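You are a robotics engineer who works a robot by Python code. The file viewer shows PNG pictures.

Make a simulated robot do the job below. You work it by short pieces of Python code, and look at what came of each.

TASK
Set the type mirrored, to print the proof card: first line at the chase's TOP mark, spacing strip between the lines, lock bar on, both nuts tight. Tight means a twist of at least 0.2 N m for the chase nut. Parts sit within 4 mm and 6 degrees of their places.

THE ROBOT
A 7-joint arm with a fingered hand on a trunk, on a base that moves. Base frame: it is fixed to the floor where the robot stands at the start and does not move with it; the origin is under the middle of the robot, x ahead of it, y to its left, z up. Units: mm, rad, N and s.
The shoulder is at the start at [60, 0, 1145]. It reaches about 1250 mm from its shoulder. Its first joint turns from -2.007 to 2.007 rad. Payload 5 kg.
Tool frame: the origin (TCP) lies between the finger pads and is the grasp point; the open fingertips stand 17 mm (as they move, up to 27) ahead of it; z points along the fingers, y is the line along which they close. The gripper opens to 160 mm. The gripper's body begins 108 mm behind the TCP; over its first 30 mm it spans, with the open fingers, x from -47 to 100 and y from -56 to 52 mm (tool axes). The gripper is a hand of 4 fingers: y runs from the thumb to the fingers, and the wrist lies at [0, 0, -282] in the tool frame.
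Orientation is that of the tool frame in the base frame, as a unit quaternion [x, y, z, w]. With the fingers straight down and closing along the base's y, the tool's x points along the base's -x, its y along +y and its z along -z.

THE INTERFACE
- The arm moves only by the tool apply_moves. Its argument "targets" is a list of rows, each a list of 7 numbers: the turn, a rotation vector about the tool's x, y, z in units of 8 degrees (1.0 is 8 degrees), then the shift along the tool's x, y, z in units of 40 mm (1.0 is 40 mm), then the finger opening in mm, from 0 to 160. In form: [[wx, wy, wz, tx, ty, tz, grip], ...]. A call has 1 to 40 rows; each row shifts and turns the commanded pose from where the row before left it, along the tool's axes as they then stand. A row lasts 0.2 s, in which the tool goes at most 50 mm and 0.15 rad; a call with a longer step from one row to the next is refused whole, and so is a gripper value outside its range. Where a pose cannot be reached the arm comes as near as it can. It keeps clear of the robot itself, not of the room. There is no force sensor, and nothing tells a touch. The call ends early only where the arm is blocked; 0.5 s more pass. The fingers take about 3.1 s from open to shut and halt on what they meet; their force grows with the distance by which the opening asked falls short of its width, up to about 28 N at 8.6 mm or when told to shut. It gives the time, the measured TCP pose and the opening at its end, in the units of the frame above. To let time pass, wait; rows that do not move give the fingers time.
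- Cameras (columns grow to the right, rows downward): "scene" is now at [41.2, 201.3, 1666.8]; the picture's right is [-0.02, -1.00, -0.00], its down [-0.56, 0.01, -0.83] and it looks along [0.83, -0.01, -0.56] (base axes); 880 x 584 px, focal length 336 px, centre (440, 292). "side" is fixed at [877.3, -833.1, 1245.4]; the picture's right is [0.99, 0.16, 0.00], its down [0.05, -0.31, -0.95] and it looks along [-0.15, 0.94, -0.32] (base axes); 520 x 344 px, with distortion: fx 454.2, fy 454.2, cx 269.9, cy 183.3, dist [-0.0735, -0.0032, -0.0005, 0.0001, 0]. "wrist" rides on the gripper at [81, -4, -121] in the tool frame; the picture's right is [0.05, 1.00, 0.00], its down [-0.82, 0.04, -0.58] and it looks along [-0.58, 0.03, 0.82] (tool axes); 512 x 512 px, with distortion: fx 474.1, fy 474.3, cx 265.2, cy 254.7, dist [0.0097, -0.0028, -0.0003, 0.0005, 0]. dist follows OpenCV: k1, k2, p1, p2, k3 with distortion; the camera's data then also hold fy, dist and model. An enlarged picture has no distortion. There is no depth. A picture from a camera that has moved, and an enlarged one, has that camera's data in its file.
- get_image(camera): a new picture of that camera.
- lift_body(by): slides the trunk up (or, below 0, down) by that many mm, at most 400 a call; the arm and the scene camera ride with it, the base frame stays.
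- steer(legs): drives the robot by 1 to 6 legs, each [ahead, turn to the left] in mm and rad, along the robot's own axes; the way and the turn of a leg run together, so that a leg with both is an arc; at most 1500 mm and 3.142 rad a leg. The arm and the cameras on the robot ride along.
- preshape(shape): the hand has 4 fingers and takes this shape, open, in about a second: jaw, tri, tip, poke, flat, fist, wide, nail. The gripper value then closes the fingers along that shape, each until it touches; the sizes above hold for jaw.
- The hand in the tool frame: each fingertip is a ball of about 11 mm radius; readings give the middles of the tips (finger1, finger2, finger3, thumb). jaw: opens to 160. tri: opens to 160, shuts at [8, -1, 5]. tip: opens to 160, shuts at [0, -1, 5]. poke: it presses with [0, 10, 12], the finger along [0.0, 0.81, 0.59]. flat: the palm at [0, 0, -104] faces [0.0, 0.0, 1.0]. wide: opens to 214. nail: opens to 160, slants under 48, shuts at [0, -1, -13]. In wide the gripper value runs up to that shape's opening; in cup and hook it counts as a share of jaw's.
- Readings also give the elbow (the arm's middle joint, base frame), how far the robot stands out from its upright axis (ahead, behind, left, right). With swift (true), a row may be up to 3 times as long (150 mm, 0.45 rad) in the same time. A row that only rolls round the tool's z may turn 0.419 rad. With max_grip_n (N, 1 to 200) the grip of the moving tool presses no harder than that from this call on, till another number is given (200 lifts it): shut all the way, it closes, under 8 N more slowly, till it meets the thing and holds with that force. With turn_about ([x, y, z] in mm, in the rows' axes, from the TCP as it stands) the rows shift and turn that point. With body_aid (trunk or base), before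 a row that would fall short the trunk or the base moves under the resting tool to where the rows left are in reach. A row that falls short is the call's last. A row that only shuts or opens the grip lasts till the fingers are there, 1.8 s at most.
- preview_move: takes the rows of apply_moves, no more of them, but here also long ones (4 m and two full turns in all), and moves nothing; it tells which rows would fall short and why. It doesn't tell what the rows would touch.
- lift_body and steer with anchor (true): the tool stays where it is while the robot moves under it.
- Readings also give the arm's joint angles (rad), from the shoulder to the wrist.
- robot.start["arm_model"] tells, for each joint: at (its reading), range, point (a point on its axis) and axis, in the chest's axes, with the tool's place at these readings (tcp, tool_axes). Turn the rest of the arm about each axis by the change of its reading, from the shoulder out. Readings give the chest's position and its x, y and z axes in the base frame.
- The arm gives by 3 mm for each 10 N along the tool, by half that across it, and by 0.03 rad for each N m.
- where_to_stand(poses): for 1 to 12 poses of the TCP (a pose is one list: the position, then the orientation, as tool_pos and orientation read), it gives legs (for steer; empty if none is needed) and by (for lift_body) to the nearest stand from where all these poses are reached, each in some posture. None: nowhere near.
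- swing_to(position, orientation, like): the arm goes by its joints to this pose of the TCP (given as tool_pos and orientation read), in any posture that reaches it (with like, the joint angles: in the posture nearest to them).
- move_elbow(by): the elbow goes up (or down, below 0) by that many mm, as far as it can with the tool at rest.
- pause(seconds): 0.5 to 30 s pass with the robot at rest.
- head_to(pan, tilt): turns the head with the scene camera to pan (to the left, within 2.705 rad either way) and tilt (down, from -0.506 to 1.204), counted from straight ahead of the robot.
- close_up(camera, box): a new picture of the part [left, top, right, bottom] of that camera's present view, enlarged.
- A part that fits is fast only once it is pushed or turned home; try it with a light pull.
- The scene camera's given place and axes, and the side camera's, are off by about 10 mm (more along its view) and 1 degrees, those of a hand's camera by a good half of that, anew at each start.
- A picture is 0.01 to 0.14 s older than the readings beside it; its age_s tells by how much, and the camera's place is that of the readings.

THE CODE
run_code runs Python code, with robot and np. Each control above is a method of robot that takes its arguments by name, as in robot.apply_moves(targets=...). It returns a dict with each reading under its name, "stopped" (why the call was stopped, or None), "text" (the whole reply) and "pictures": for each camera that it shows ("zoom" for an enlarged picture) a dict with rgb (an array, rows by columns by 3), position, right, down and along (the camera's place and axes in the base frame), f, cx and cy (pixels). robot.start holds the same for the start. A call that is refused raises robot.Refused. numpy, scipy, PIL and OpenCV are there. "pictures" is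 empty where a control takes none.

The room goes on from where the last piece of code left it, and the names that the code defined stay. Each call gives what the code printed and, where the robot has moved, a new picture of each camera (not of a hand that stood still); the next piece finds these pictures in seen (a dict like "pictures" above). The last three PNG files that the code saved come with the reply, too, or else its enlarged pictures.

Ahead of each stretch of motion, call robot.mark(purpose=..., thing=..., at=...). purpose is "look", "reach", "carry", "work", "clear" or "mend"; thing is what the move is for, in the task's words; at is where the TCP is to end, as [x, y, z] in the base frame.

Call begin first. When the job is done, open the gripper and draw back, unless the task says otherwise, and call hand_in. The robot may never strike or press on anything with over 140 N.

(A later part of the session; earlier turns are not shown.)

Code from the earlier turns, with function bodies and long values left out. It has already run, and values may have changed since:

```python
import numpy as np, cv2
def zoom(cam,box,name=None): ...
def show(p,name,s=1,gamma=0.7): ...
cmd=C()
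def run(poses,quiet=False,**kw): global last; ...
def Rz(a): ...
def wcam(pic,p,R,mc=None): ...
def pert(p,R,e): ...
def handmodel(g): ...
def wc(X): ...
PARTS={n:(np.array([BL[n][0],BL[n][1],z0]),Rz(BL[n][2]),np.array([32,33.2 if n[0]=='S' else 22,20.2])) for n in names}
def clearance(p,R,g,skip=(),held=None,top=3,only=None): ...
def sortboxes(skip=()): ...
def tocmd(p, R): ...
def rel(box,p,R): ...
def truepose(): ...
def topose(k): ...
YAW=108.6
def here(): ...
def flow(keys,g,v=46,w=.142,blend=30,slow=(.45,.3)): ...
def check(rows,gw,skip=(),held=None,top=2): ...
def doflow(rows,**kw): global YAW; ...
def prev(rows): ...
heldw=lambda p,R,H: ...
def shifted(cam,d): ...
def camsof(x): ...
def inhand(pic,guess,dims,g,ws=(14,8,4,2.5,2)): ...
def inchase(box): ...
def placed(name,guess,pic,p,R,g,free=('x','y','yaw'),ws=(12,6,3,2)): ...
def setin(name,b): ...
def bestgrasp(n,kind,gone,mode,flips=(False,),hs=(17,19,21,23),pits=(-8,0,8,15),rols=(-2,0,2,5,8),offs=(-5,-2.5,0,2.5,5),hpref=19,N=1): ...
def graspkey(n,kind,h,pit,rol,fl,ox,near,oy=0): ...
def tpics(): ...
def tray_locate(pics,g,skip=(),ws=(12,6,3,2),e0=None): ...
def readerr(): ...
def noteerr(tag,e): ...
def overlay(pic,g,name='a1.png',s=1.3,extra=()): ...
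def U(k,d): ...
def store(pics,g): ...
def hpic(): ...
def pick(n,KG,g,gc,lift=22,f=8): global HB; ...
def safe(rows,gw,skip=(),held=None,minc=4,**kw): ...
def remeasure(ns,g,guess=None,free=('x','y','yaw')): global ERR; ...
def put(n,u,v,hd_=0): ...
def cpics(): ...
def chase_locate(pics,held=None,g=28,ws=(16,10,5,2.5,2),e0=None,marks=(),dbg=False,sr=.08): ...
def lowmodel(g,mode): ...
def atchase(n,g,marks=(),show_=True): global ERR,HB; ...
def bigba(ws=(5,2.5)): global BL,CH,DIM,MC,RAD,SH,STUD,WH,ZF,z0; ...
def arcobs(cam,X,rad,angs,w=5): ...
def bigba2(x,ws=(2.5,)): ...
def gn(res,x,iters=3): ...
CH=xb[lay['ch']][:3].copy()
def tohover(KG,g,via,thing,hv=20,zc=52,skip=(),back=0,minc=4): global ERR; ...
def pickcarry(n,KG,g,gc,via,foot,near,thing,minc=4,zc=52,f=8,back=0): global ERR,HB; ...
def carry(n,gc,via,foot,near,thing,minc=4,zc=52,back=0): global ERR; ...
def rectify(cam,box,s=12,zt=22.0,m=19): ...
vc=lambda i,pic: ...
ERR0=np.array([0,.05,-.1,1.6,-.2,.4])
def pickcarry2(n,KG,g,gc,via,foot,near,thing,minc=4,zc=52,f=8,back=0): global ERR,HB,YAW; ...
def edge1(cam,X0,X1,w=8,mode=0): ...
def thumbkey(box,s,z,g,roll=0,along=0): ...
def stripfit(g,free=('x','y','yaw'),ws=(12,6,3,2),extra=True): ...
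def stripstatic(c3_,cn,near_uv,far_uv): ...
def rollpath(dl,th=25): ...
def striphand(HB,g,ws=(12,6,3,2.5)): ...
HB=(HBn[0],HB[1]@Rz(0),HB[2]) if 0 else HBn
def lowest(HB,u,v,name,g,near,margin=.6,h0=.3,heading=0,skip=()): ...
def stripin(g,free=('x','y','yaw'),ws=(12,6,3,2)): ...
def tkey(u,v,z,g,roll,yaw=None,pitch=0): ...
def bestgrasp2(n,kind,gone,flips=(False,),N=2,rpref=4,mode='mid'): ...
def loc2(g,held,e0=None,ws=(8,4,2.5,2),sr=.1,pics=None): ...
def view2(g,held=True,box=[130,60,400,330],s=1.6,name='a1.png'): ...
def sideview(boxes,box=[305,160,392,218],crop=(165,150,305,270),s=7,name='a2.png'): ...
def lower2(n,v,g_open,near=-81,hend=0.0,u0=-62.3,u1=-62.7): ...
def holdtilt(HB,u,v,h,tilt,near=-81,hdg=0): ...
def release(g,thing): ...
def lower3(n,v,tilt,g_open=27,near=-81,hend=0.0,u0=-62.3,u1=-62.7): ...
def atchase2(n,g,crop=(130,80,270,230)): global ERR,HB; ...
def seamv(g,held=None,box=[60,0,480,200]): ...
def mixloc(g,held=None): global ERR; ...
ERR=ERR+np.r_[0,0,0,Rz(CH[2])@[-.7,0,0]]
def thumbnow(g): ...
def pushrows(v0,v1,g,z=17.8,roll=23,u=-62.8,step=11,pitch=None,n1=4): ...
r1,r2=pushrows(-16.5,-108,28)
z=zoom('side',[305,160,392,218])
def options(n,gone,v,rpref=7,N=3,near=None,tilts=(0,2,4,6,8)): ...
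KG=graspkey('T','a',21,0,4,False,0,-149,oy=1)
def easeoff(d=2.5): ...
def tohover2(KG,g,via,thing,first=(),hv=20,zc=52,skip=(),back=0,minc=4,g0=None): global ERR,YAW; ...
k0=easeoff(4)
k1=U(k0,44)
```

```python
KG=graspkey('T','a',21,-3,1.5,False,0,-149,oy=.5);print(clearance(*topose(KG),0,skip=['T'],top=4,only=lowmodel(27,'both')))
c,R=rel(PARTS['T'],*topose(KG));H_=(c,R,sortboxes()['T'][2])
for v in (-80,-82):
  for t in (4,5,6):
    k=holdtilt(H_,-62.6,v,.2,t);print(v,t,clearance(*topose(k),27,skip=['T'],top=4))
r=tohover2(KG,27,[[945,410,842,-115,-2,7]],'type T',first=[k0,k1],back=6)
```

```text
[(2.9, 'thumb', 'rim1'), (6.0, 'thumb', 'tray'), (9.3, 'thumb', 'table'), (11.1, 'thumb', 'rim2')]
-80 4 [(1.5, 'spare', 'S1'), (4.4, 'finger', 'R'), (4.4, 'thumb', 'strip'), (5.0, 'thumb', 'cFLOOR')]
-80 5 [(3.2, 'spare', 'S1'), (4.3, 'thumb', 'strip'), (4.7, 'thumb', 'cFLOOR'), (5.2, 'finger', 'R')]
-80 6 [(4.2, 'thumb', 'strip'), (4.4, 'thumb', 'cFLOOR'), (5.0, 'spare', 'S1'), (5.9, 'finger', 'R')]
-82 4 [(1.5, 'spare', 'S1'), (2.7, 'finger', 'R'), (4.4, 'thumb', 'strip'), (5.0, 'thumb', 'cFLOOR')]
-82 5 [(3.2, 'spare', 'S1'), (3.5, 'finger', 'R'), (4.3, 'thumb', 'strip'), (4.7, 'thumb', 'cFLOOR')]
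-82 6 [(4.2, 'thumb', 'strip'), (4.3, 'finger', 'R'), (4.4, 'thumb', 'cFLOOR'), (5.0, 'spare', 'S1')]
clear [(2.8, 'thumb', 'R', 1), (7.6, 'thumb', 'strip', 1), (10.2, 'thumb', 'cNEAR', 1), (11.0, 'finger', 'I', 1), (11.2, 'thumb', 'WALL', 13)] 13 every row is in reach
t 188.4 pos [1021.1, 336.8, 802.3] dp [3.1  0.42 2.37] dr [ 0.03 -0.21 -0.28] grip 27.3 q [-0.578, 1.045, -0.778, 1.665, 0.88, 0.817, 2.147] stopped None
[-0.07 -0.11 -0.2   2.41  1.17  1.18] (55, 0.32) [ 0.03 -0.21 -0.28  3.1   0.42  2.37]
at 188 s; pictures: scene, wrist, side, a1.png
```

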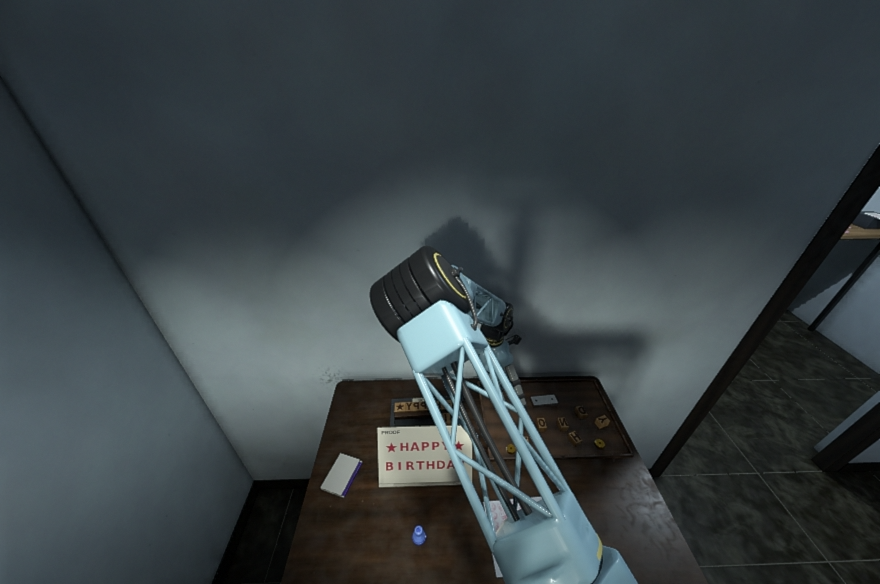

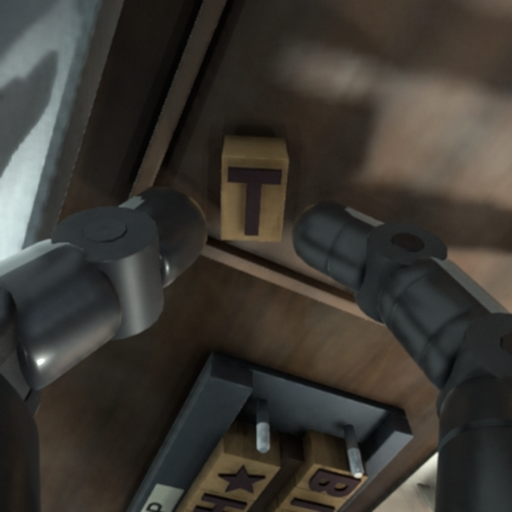

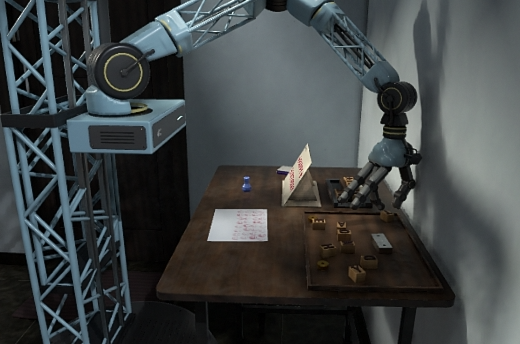

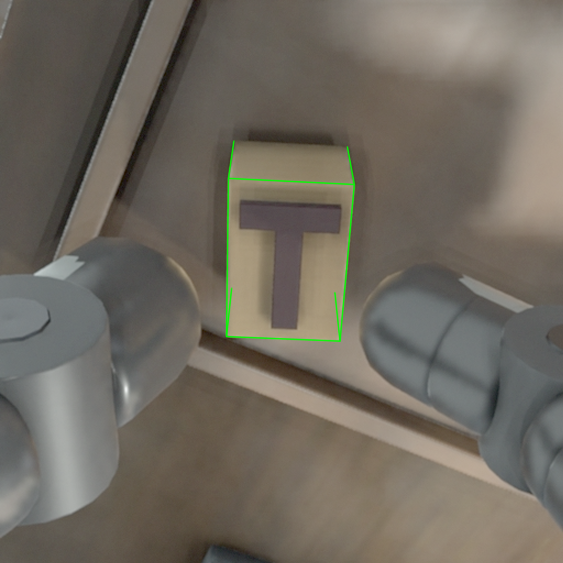

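```python
def atchase3(n,g,crop=(150,110,290,250)):
    global HB,ERR
    HB,x_,q2=inhand(hpic(),HB,HB[2],g,ws=(10,5,2.5,2));cp=cpics()
    e=readerr()*[1,1,1,.5,.5,.5]+ERR0*[0,0,0,.5,.5,.5];ERR=e.copy()
    dv,o=seamv(g);ERR=e+np.r_[0,0,0,Rz(CH[2])@[0,dv,0]];e=ERR.copy()
    e2,q3=loc2(g,HB,pics=cp,e0=e,ws=(14,7,3,2))
    cam=wcam(cp[0],*pert(cmd.p,cmd.R,e2));d=heldw(*pert(cmd.p,cmd.R,e2),HB)[0]+Rz(CH[2])@[16,0,0]-cam['position'];e3=e2.copy();e3[3:]+=d/d[2]*(e[5]-.5-e2[5]);ERR=e3
    dv2,o=seamv(g);ERR=e3+np.r_[0,0,0,Rz(CH[2])@[0,dv2,0]]
    print('hand',x_,q2,'\nread',readerr(),'seams',dv,dv2,'\nloc2',e2,q3,'\nERR',ERR,inchase(heldw(*truepose(),HB)))
    view2(g);sideview([(heldw(*truepose(),HB),(0,255,255))],crop=crop);return ERR.copy()
r=pickcarry3('T',KG,27,16,[[940,430,840,-108,-3,5]],(-65,-82,14),5.5,'type T',back=6)
print(r['grip_width'])
if r['grip_width']>17: e=atchase3('T',19)
```

```text
clear [(2.1, 'held', 'cNEAR', 12), (3.1, 'held', 'strip', 12), (12.1, 'held', 'rim2', 1), (12.9, 'palm', 'WALL', 1)] 12 every row is in reach
t 193.6 pos [879.0, 546.5, 797.7] dp [2.55 1.51 1.65] dr [ 0.11 -0.08 -0.48] grip 20.0 q [-0.892, 0.89, -0.579, 1.873, 0.609, 0.557, 1.491] stopped None
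20.0
hand [ 1.65 -0.22  0.58  0.71 -0.41 -0.2 ] (78, 0.42) 
read [ 0.11 -0.08 -0.48  2.55  1.51  1.65] seams 1.2999999999999976 0.599999999999997 
loc2 [ 0.06 -0.06 -0.5   2.66  1.8   2.5 ] (84, 0.22) 
ERR [ 0.06 -0.06 -0.5   1.85  2.06  0.52] [-63.72 -78.73  15.31  -0.92  -0.05  -3.78]
at 194 s; pictures: scene, wrist, side, a1.png, a2.png
```

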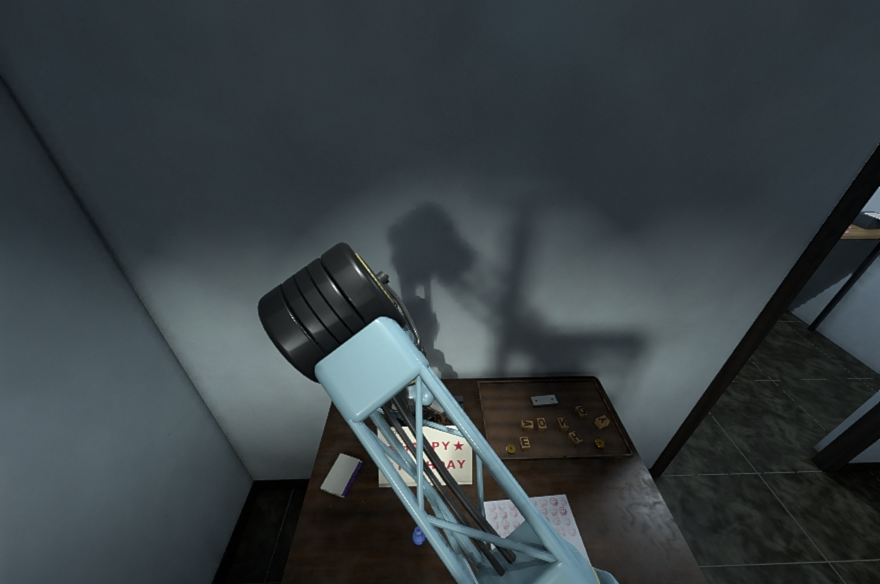

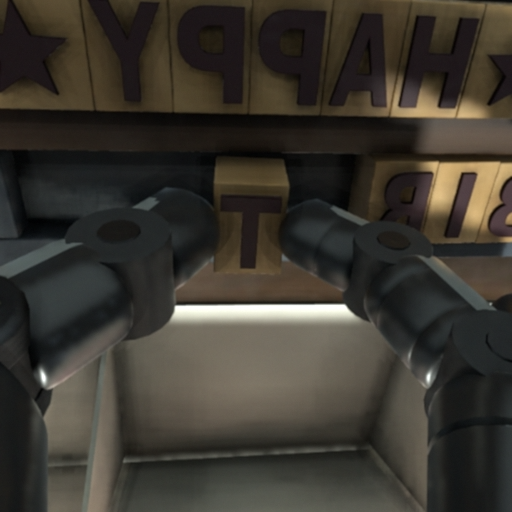

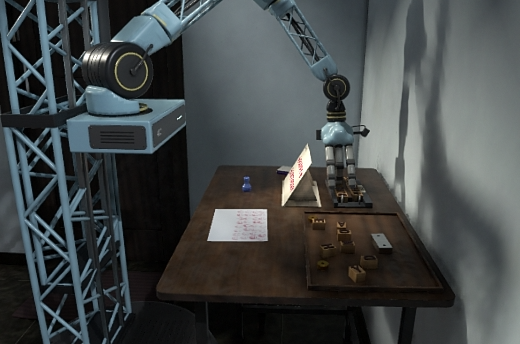

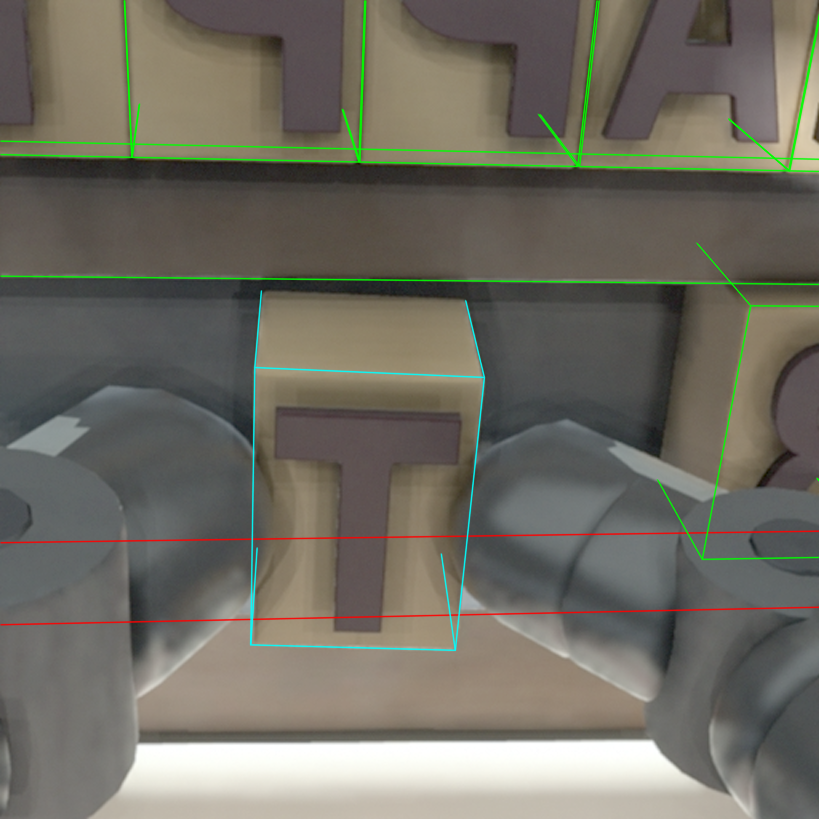

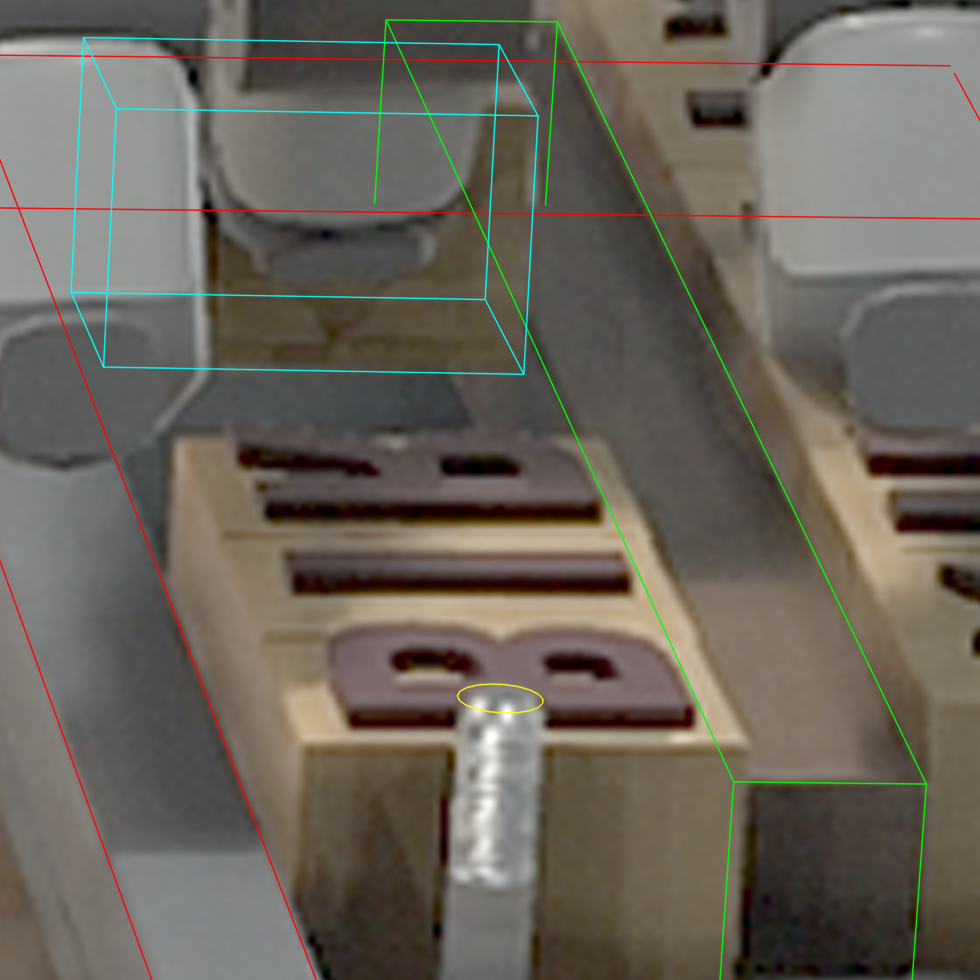

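```python
z0r=readerr()[5]
r=lower3('T',-82,4.0,hend=0)
print(readerr())
if r['stopped'] or readerr()[5]-z0r>2.2: raise RuntimeError('not down')
H2_,x_,q2=inhand(hpic(),HB,HB[2],19,ws=(10,5,2.5,2));print('in hand',x_,q2)
if np.abs(x_[:3]).max()>6: raise RuntimeError('turned in the hand')
r=release(28,'type T');put('T',-62.7,-82)
dv,o=seamv(28);ERR=ERR+np.r_[0,0,0,Rz(CH[2])@[0,dv,0]];print('seams',dv,o,thumbnow(28))
r1,r2=pushrows(-55,-89,28,pitch=-1)
print(check(r1,28),check(r1+r2,28,['T','R','I','B']),prev(r1+r2))
view2(28,held=False,box=[60,0,480,420],s=1.6)
```

```text
[-63.72 -78.73  15.31  -0.92  -0.05  -3.78] [879.77 544.08 782.02 -79.93  -3.15   7.19] [(3.2, 'finger', 'R'), (3.8, 'spare', 'S1'), (3.8, 'thumb', 'cFLOOR')]
t 195.4 pos [880.5, 542.3, 784.7] dp [2.58 0.27 3.2 ] dr [-0.17  0.02 -0.38] grip 20.0 q [-0.88, 0.911, -0.565, 1.866, 0.609, 0.538, 1.475] stopped None
[-0.17  0.02 -0.38  2.58  0.27  3.2 ]
in hand [ 0.28 -0.11 -0.29 -0.3   0.05  0.44] (51, 0.21)
seams -0.6000000000000041 [np.float64(0.6), np.float64(0.5), np.float64(0.7), np.float64(-1.4)] [-63.65 -54.6   19.13]
([(3.0, 'thumb', 'T', 4), (3.1, 'finger', 'T', 1), (3.3, 'finger', 'R', 1), (4.0, 'thumb', 'strip', 4), (4.8, 'thumb', 'cNEAR', 1), (6.7, 'spare', 'S1', 1)], 4) ([(4.0, 'thumb', 'strip', 4), (4.8, 'thumb', 'cNEAR', 1), (6.7, 'spare', 'S1', 1), (7.6, 'thumb', 'table', 4), (15.3, 'spare', 'stud1', 1), (17.7, 'thumb', 'P1', 7)], 9) every row is in reach
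at 197 s; pictures: scene, wrist, side, a1.png
```

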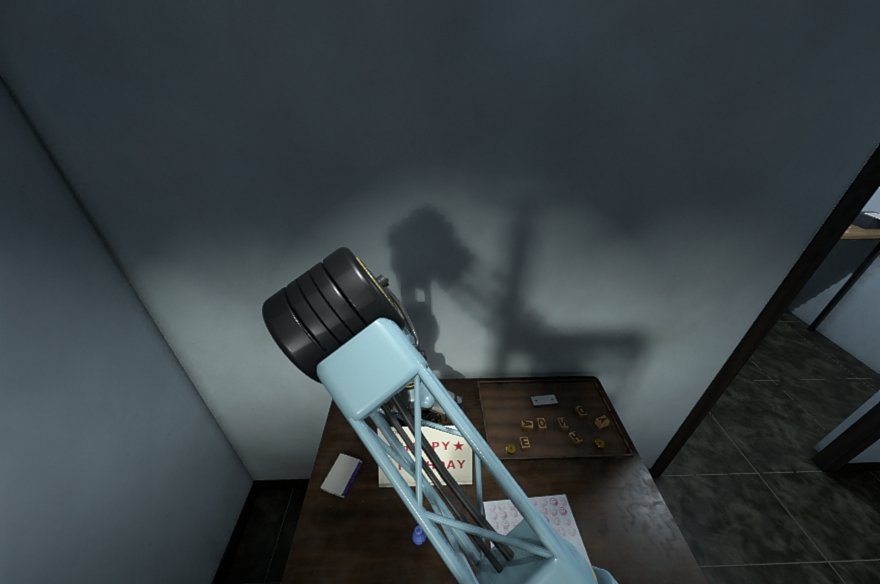

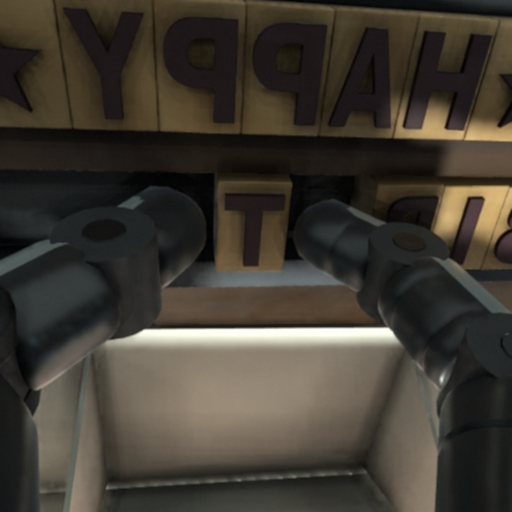

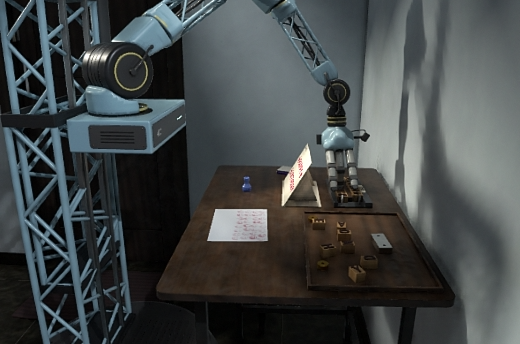

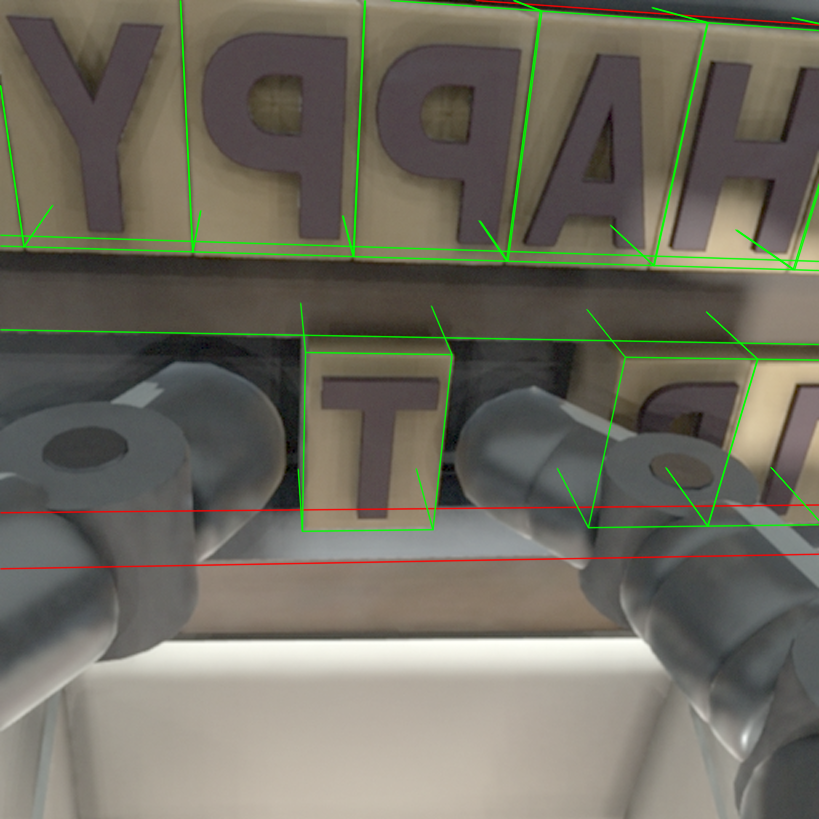

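```python
robot.mark(purpose='work',thing='type T',at=[float(x) for x in r2[-1][0][:3]])
r=doflow(r1+r2)
put('T',-62.7,-112.4);put('R',-62.7,-134.4);put('I',-62.7,-156.4);put('B',-62.7,-178.4)
view2(28,held=False,box=[60,0,480,420],s=1.3,name='a2.png')
KG=graspkey('H1','a',20.7,-2,6.5,False,0,-61);print(clearance(*topose(KG),0,skip=['H1'],top=4,only=lowmodel(28,'both')))
c,R=rel(PARTS['H1'],*topose(KG));H_=(c,R,sortboxes()['H1'][2])
for v in (-62,-64):
  for t in (0,1,2):
    k=holdtilt(H_,-62.6,v,.2,t);print(v,t,clearance(*topose(k),28,skip=['H1'],top=4))
k0=easeoff(4);k0[2]+=6;k1=U(k0,44);k1[5]=18
r=tohover2(KG,28,[[895,380,842,-76,-1,12]],'type H',first=[k0,k1])
```

```text
t 199.1 pos [886.2, 512.8, 788.0] dp [2.61 1.67 0.94] dr [ 0.19 -0.17 -0.28] grip 28.2 q [-1.056, 1.056, -0.766, 1.785, 0.456, 0.703, 1.684] stopped None
[(3.3, 'thumb', 'tray'), (4.3, 'spare', 'Y1'), (6.7, 'thumb', 'table'), (10.8, 'spare', 'D')]
-62 0 [(1.6, 'spare', 'S1'), (2.1, 'finger', 'T'), (3.5, 'thumb', 'cFLOOR'), (3.9, 'thumb', 'strip')]
-62 1 [(2.9, 'finger', 'T'), (3.2, 'thumb', 'cFLOOR'), (3.4, 'spare', 'S1'), (3.9, 'thumb', 'strip')]
-62 2 [(3.0, 'thumb', 'cFLOOR'), (3.7, 'finger', 'T'), (3.9, 'thumb', 'strip'), (5.1, 'spare', 'S1')]
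-64 0 [(0.5, 'finger', 'T'), (1.6, 'spare', 'S1'), (3.5, 'thumb', 'cFLOOR'), (3.9, 'thumb', 'strip')]
-64 1 [(1.4, 'finger', 'T'), (3.2, 'thumb', 'cFLOOR'), (3.4, 'spare', 'S1'), (3.9, 'thumb', 'strip')]
-64 2 [(2.1, 'finger', 'T'), (3.0, 'thumb', 'cFLOOR'), (3.8, 'thumb', 'strip'), (5.1, 'spare', 'S1')]
clear [(3.3, 'thumb', 'T', 1), (7.7, 'thumb', 'strip', 1), (10.2, 'thumb', 'cNEAR', 1), (11.4, 'thumb', 'H1', 13), (11.8, 'finger', 'R', 1)] 13 every row is in reach
t 202.2 pos [868.4, 99.9, 800.5] dp [ 0.83 -0.14  0.9 ] dr [ 0.17 -0.29 -0.25] grip 28.2 q [0.042, 0.719, -0.339, 2.133, 0.644, 0.265, 0.281] stopped None
[-0.   -0.1  -0.08  1.18  0.22 -0.13] (44, 0.39) [ 0.17 -0.29 -0.25  0.83 -0.14  0.9 ]
at 202 s; pictures: scene, wrist, side, a2.png, a1.png
```

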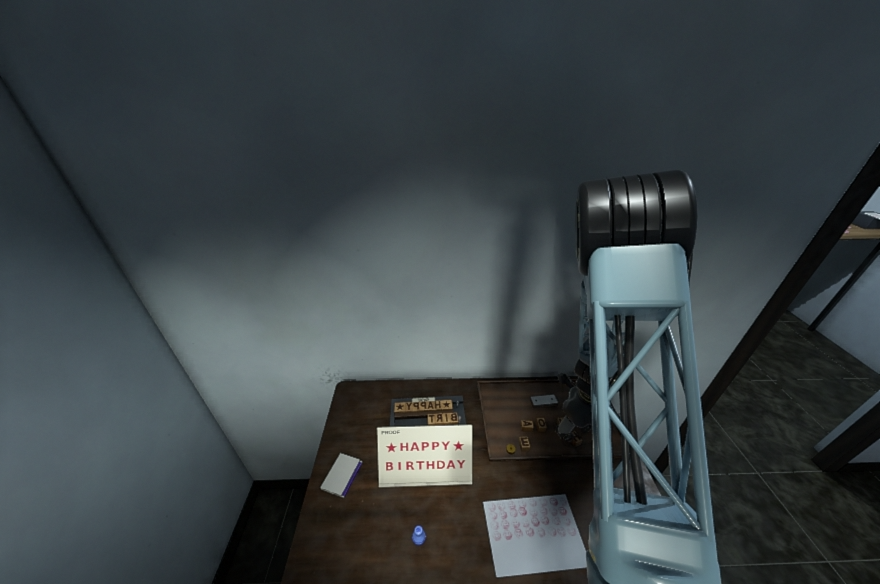

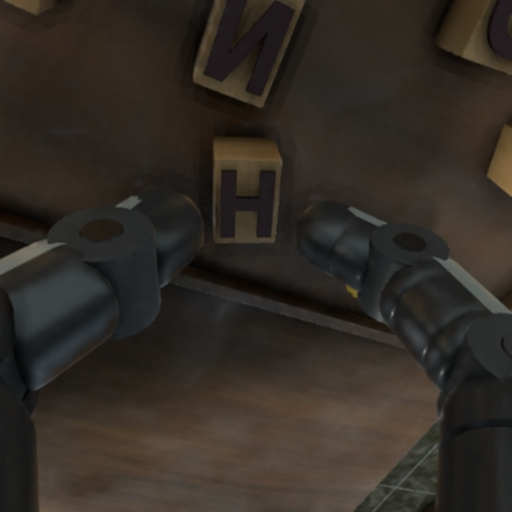

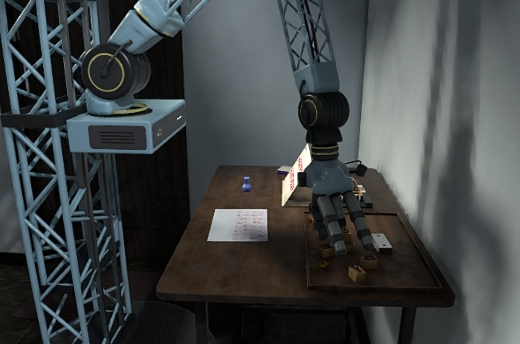

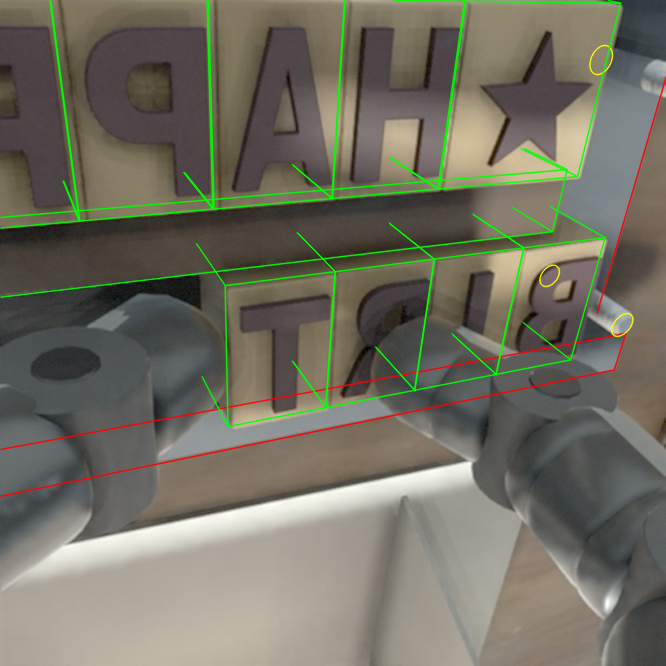

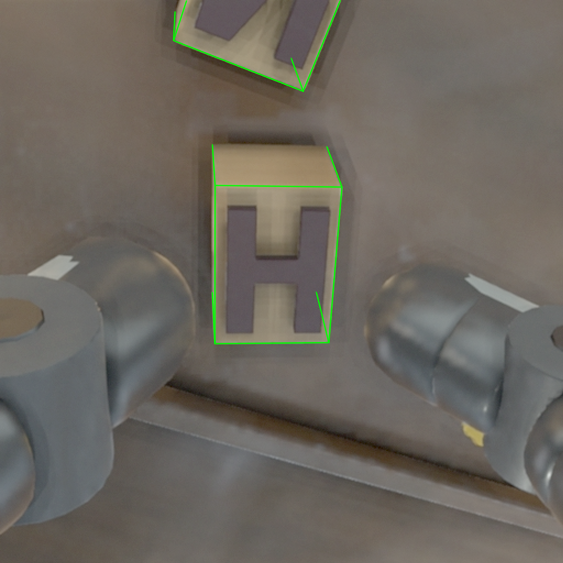

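```python
r=pickcarry3('H1',KG,28,16,[[897,390,840,-76,-2,7]],(-65,-63,14),1.5,'type H')
print(r['grip_width'])
if r['grip_width']>17: e=atchase3('H1',19,crop=(140,95,280,235))
```

```text
clear [(2.1, 'held', 'cNEAR', 14), (3.1, 'held', 'strip', 14), (13.2, 'held', 'table', 1), (13.3, 'spare', 'Y1', 1)] 14 every row is in reach
t 208.0 pos [877.4, 563.5, 796.5] dp [3.7  1.13 1.42] dr [0.01 0.06 0.05] grip 19.4 q [-0.977, 0.944, -0.674, 1.831, 0.688, 0.642, 1.461] stopped None
19.4
hand [-1.75 -0.54  0.25 -0.3  -1.24 -0.47] (74, 0.37) 
read [0.01 0.06 0.05 3.7  1.13 1.42] seams 0.19999999999999662 0.9999999999999973 
loc2 [-0.07  0.05 -0.04  4.1   0.21  2.57] (109, 0.39) 
ERR [-0.07  0.05 -0.04  3.1   0.79  0.41] [-63.85 -61.61  14.61  -0.33  -0.5   -3.32]
at 208 s; pictures: scene, wrist, side, a1.png, a2.png
```

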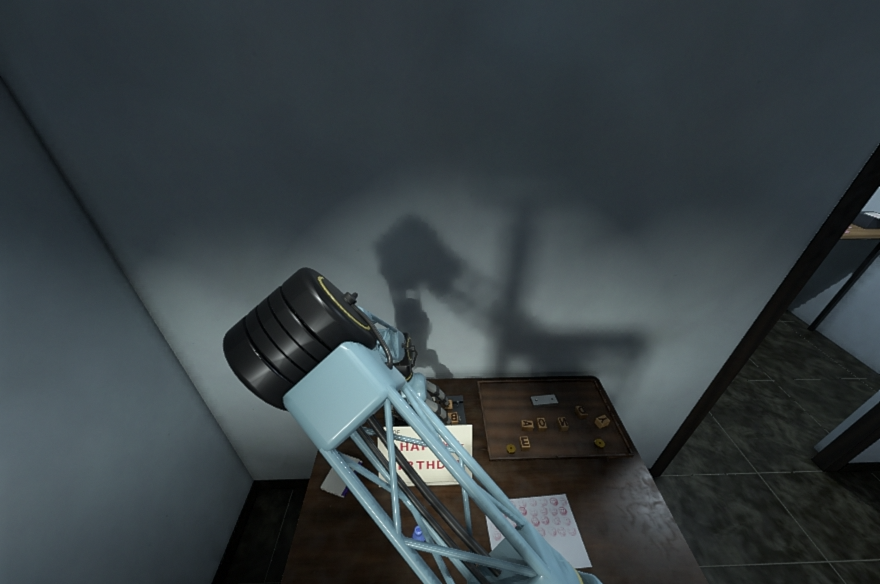

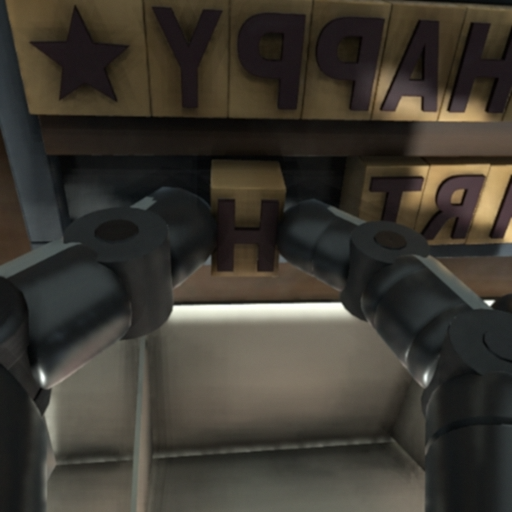

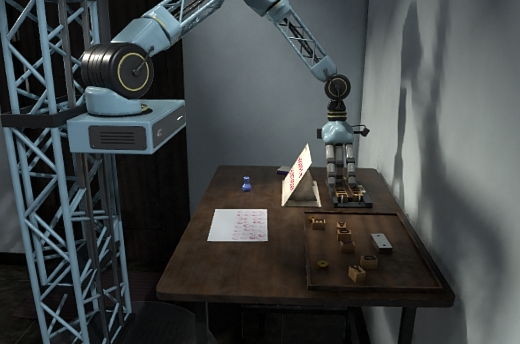

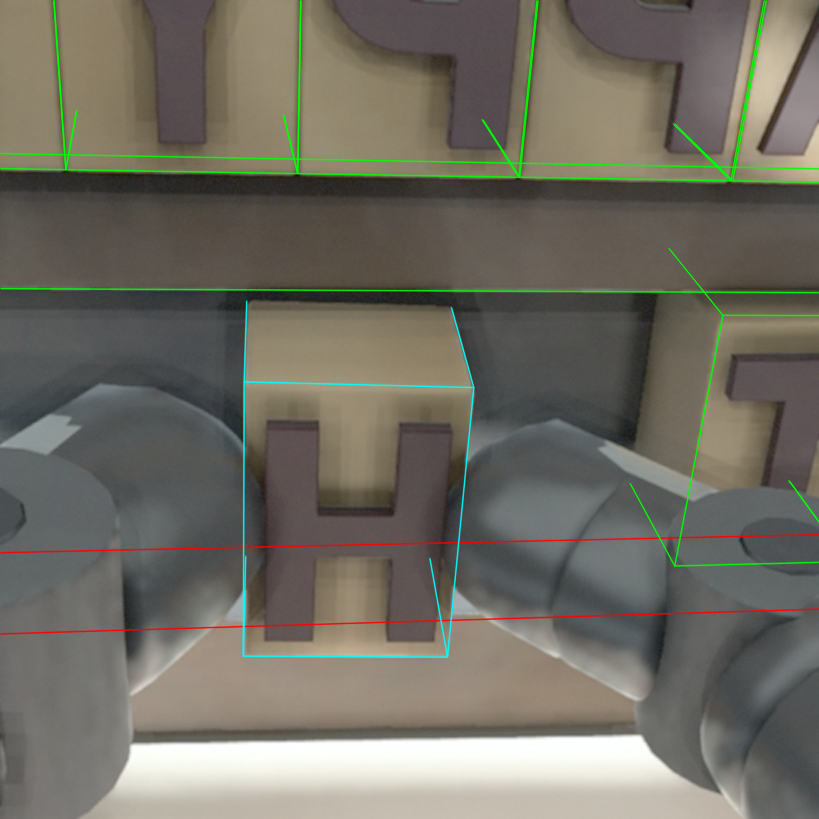

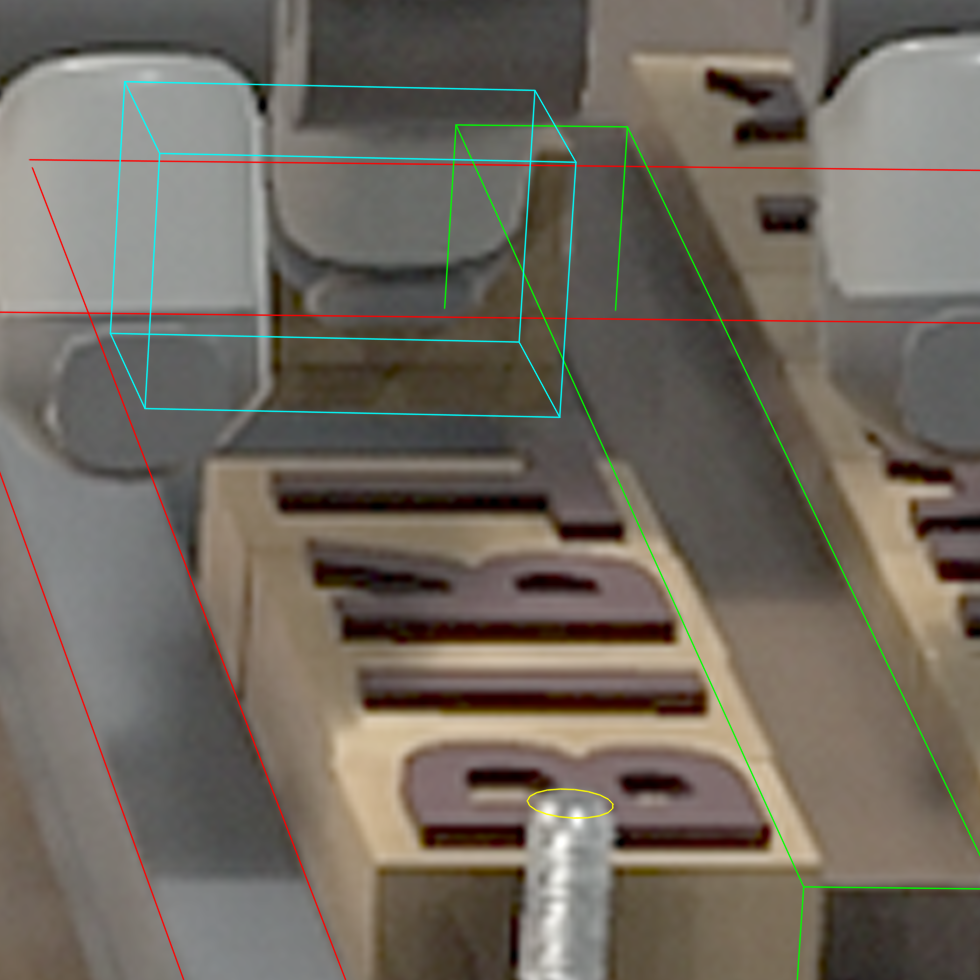

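```python
ERR=ERR+np.r_[0,0,0,Rz(CH[2])@[-.4,0,0]]
def setdown(n,thing,v,tilt,vpush,go=28,pitch=-1,hend=0,**kw):
    global ERR
    z0r=readerr()[5]
    r=lower3(n,v,tilt,hend=hend,g_open=go)
    print(readerr())
    if r['stopped'] or readerr()[5]-z0r>2.4: raise RuntimeError('not down')
    H2_,x_,q2=inhand(hpic(),HB,HB[2],19,ws=(10,5,2.5,2));print('in hand',x_,q2)
    if np.abs(x_[:3]).max()>6: raise RuntimeError('turned in the hand')
    r=release(go,thing);put(n,-62.7,v)
    dv,o=seamv(go);ERR=ERR+np.r_[0,0,0,Rz(CH[2])@[0,dv,0]];print('seams',dv,o,thumbnow(go))
    r1,r2=pushrows(v+27,vpush,go,pitch=pitch,**kw)
    print(check(r1,go),check(r1+r2,go,[n,'H1','T','R','I','B']),prev(r1+r2))
    view2(go,held=False,box=[60,0,480,420],s=1.6);return r1,r2
r1,r2=setdown('H1','type H',-62.5,3.0,-67)
```

```text
[-64.25 -61.61  14.61  -0.33  -0.5   -3.32] [877.88 562.31 781.46 -80.32  -2.49   7.76] [(2.1, 'finger', 'T'), (2.9, 'thumb', 'cFLOOR'), (3.7, 'spare', 'S1')]
t 209.6 pos [879.8, 561.9, 782.4] dp [4.63 0.32 1.35] dr [-0.34  0.05 -0.25] grip 19.4 q [-0.967, 0.963, -0.658, 1.829, 0.702, 0.614, 1.454] stopped None
[-0.34  0.05 -0.25  4.63  0.32  1.35]
in hand [ 1.05  1.09 -0.82  0.63  0.48 -1.2 ] (48, 0.33)
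seams -3.552713678800501e-15 [np.float64(0.0), np.float64(0.0), np.float64(-0.1), np.float64(0.1), np.float64(0.4)] [-62.47 -35.77  18.3 ]
([(2.8, 'thumb', 'H1', 1), (3.1, 'finger', 'T', 1), (3.8, 'thumb', 'strip', 1), (5.1, 'thumb', 'cNEAR', 4), (6.7, 'spare', 'S1', 1), (7.4, 'thumb', 'table', 1)], 4) ([(3.8, 'thumb', 'strip', 1), (5.1, 'thumb', 'cNEAR', 4), (6.7, 'spare', 'S1', 1), (7.4, 'thumb', 'table', 1), (11.4, 'spare', 'H2', 1), (15.7, 'thumb', 'cLEFT', 4)], 8) every row is in reach
at 211 s; pictures: scene, wrist, side, a1.png
```

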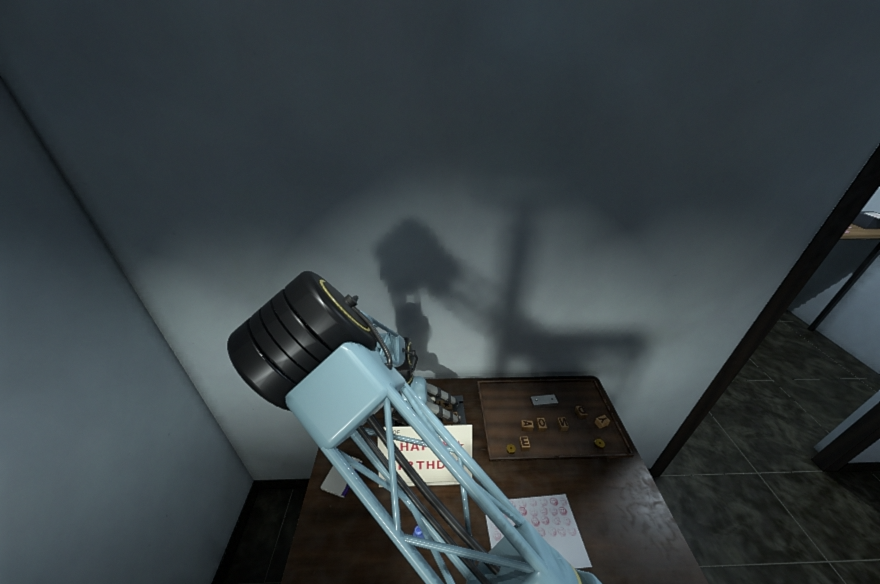

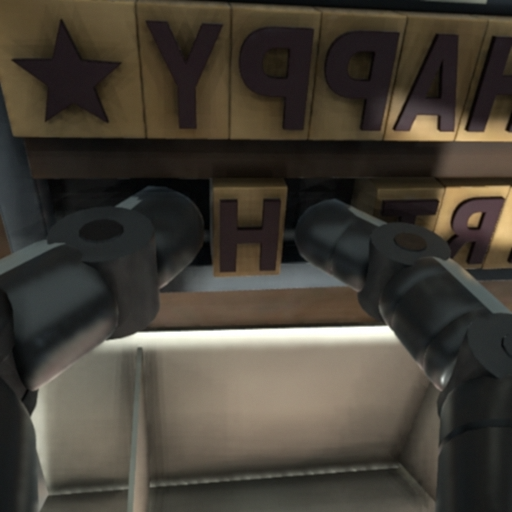

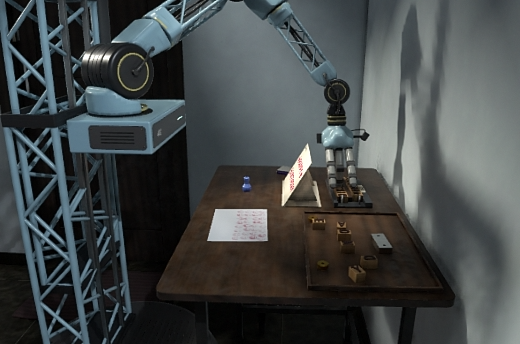

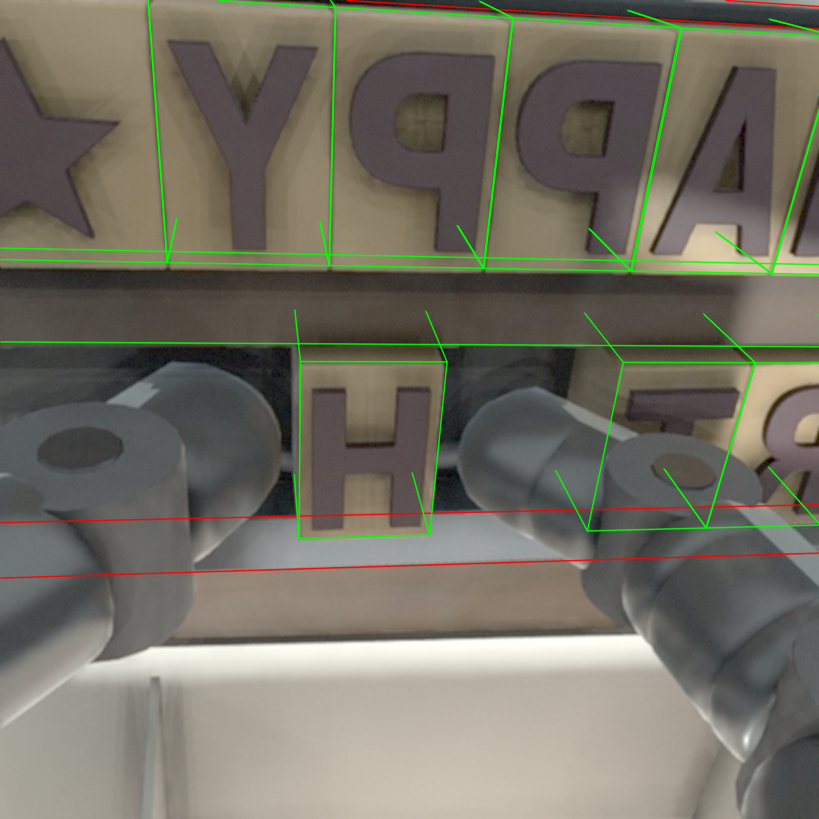

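```python
robot.mark(purpose='work',thing='type H',at=[float(x) for x in r2[-1][0][:3]])
r=doflow(r1+r2)
put('H1',-62.7,-90.5)
dv,o=seamv(28);ERR=ERR+np.r_[0,0,0,Rz(CH[2])@[0,dv,0]];print('seams',dv,o,thumbnow(28))
view2(28,held=False,box=[60,0,480,420],s=1.3,name='a2.png')
for a in [(20.7,-2,6.5,0),(21,0,5,0),(21.5,-2,5,0),(22,-3,4,0)]:
    K=graspkey('D','a',a[0],a[1],a[2],False,a[3],104);print(a,clearance(*topose(K),0,skip=['D'],top=4,only=lowmodel(28,'both')))
    c,R=rel(PARTS['D'],*topose(K));H_=(c,R,sortboxes()['D'][2])
    for v in (-41,-42.5):
      for t in (1,3):
        k=holdtilt(H_,-62.6,v,.2,t);print('   ',v,t,clearance(*topose(k),27,skip=['D'],top=4))
```

```text
t 213.1 pos [883.4, 533.9, 788.6] dp [4.11 0.32 1.42] dr [ 0.18 -0.21 -0.02] grip 28.6 q [-1.117, 1.096, -0.827, 1.759, 0.541, 0.754, 1.653] stopped None
seams 1.1999999999999975 [np.float64(-1.3), np.float64(-1.2), np.float64(-0.9), np.float64(-3.4), np.float64(-0.4)] [-62.8 -65.8  17.8]
(20.7, -2, 6.5, 0) [(3.3, 'thumb', 'tray'), (5.1, 'spare', 'N'), (6.7, 'thumb', 'table'), (9.3, 'spare', 'bar')]
    -41 1 [(2.6, 'finger', 'H1'), (2.8, 'thumb', 'cLEFT'), (3.3, 'thumb', 'cFLOOR'), (3.4, 'spare', 'H2')]
    -41 3 [(1.9, 'thumb', 'cLEFT'), (2.7, 'thumb', 'cFLOOR'), (3.8, 'thumb', 'strip'), (4.2, 'finger', 'H1')]
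    -42.5 1 [(1.4, 'finger', 'H1'), (3.3, 'thumb', 'cFLOOR'), (3.4, 'spare', 'H2'), (3.9, 'thumb', 'strip')]
    -42.5 3 [(2.7, 'thumb', 'cFLOOR'), (2.9, 'finger', 'H1'), (3.1, 'thumb', 'cLEFT'), (3.8, 'thumb', 'strip')]
(21, 0, 5, 0) [(2.7, 'spare', 'N'), (4.5, 'thumb', 'tray'), (7.9, 'thumb', 'table'), (8.6, 'spare', 'bar')]
    -41 1 [(0.2, 'spare', 'H2'), (2.2, 'finger', 'H1'), (3.1, 'thumb', 'cLEFT'), (4.1, 'spare', 'S1')]
    -41 3 [(2.3, 'thumb', 'cLEFT'), (3.7, 'spare', 'H2'), (3.8, 'finger', 'H1'), (3.9, 'thumb', 'cFLOOR')]
    -42.5 1 [(0.2, 'spare', 'H2'), (1.0, 'finger', 'H1'), (3.3, 'spare', 'S1'), (4.2, 'thumb', 'strip')]
    -42.5 3 [(2.6, 'finger', 'H1'), (3.6, 'thumb', 'cLEFT'), (3.7, 'spare', 'H2'), (3.9, 'thumb', 'cFLOOR')]
(21.5, -2, 5, 0) [(3.9, 'spare', 'N'), (4.8, 'thumb', 'tray'), (8.0, 'spare', 'bar'), (8.2, 'thumb', 'table')]
    -41 1 [(1.7, 'spare', 'H2'), (2.5, 'finger', 'H1'), (3.4, 'thumb', 'cLEFT'), (4.3, 'thumb', 'strip')]
    -41 3 [(2.5, 'thumb', 'cLEFT'), (4.1, 'finger', 'H1'), (4.1, 'thumb', 'strip'), (4.2, 'thumb', 'cFLOOR')]
    -42.5 1 [(1.3, 'finger', 'H1'), (1.7, 'spare', 'H2'), (4.3, 'thumb', 'strip'), (4.6, 'spare', 'S1')]
    -42.5 3 [(2.9, 'finger', 'H1'), (3.8, 'thumb', 'cLEFT'), (4.1, 'thumb', 'strip'), (4.2, 'thumb', 'cFLOOR')]
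(22, -3, 4, 0) [(3.5, 'spare', 'N'), (5.7, 'thumb', 'tray'), (6.7, 'spare', 'bar'), (9.1, 'thumb', 'table')]
    -41 1 [(1.2, 'spare', 'H2'), (2.4, 'finger', 'H1'), (3.9, 'thumb', 'cLEFT'), (4.5, 'thumb', 'strip')]
    -41 3 [(2.9, 'thumb', 'cLEFT'), (4.0, 'finger', 'H1'), (4.4, 'thumb', 'strip'), (4.7, 'spare', 'H2')]
    -42.5 1 [(1.2, 'finger', 'H1'), (1.2, 'spare', 'H2'), (4.0, 'spare', 'S1'), (4.5, 'thumb', 'strip')]
    -42.5 3 [(2.8, 'finger', 'H1'), (4.2, 'thumb', 'cLEFT'), (4.4, 'thumb', 'strip'), (4.7, 'spare', 'H2')]
at 213 s; pictures: scene, wrist, side, a2.png
```

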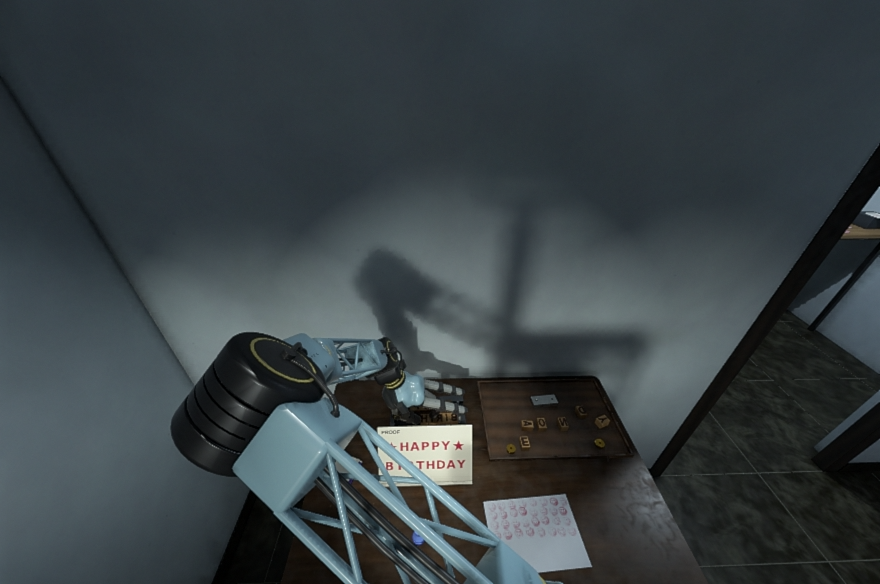

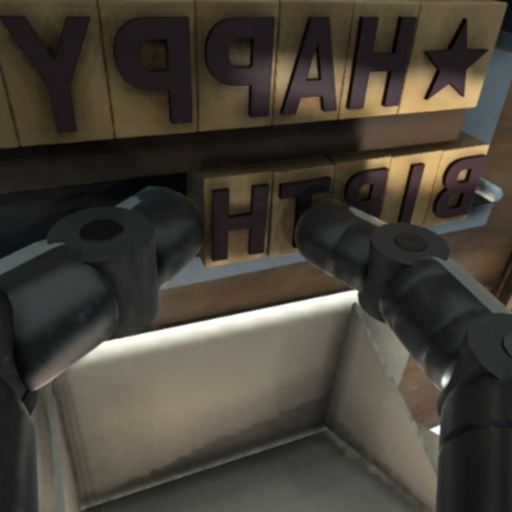

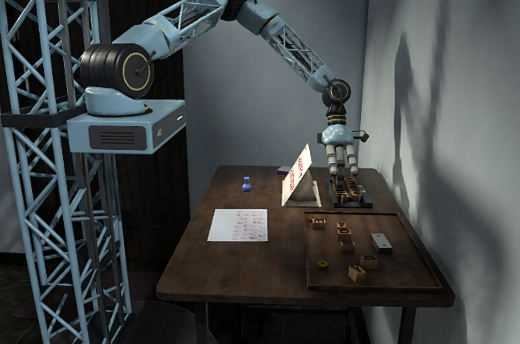

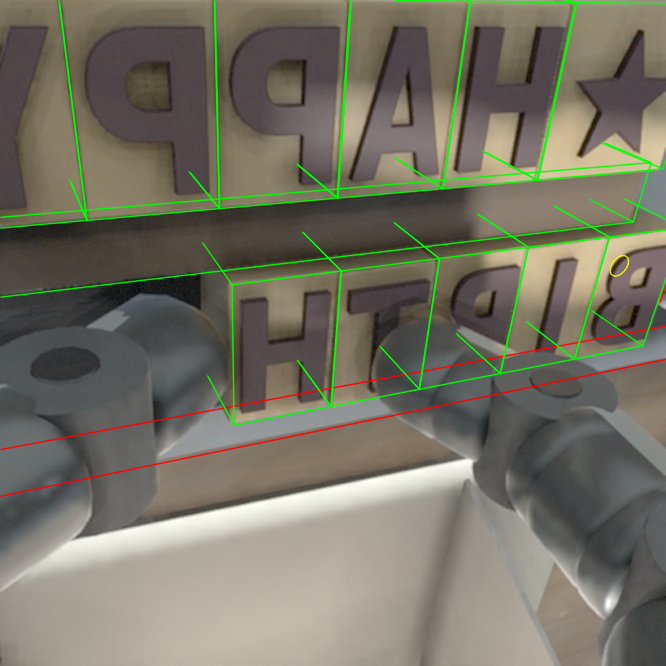

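```python
for n,v in zip(('H1','T','R','I','B'),(-89.9,-112,-134.1,-156.2,-178.3)): put(n,-62.7,v)
KG=graspkey('D','a',21,-2,6,False,0,104)
k0=easeoff(4);k0[2]+=6;k1=U(k0,44);k1[5]=18;k1[3]+=4
r=tohover2(KG,28,[[915,400,842,-35,-1,10],[940,170,842,65,-2,6]],'type D',first=[k0,k1])
```

```text
clear [(4.1, 'thumb', 'H1', 1), (8.2, 'thumb', 'strip', 1), (10.3, 'thumb', 'cNEAR', 1), (11.8, 'thumb', 'D', 26), (12.2, 'finger', 'T', 1)] 26 every row is in reach
t 218.8 pos [962.5, 61.1, 801.8] dp [2.92 0.38 1.89] dr [-0.06 -0.17 -0.07] grip 28.6 q [0.717, 0.895, 0.422, 1.721, -0.403, 0.698, -1.81] stopped None
[ 0.03  0.03 -0.13  3.24 -0.26  0.88] (55, 0.36) [-0.06 -0.17 -0.07  2.92  0.38  1.89]
at 219 s; pictures: scene, wrist, side, a1.png
```

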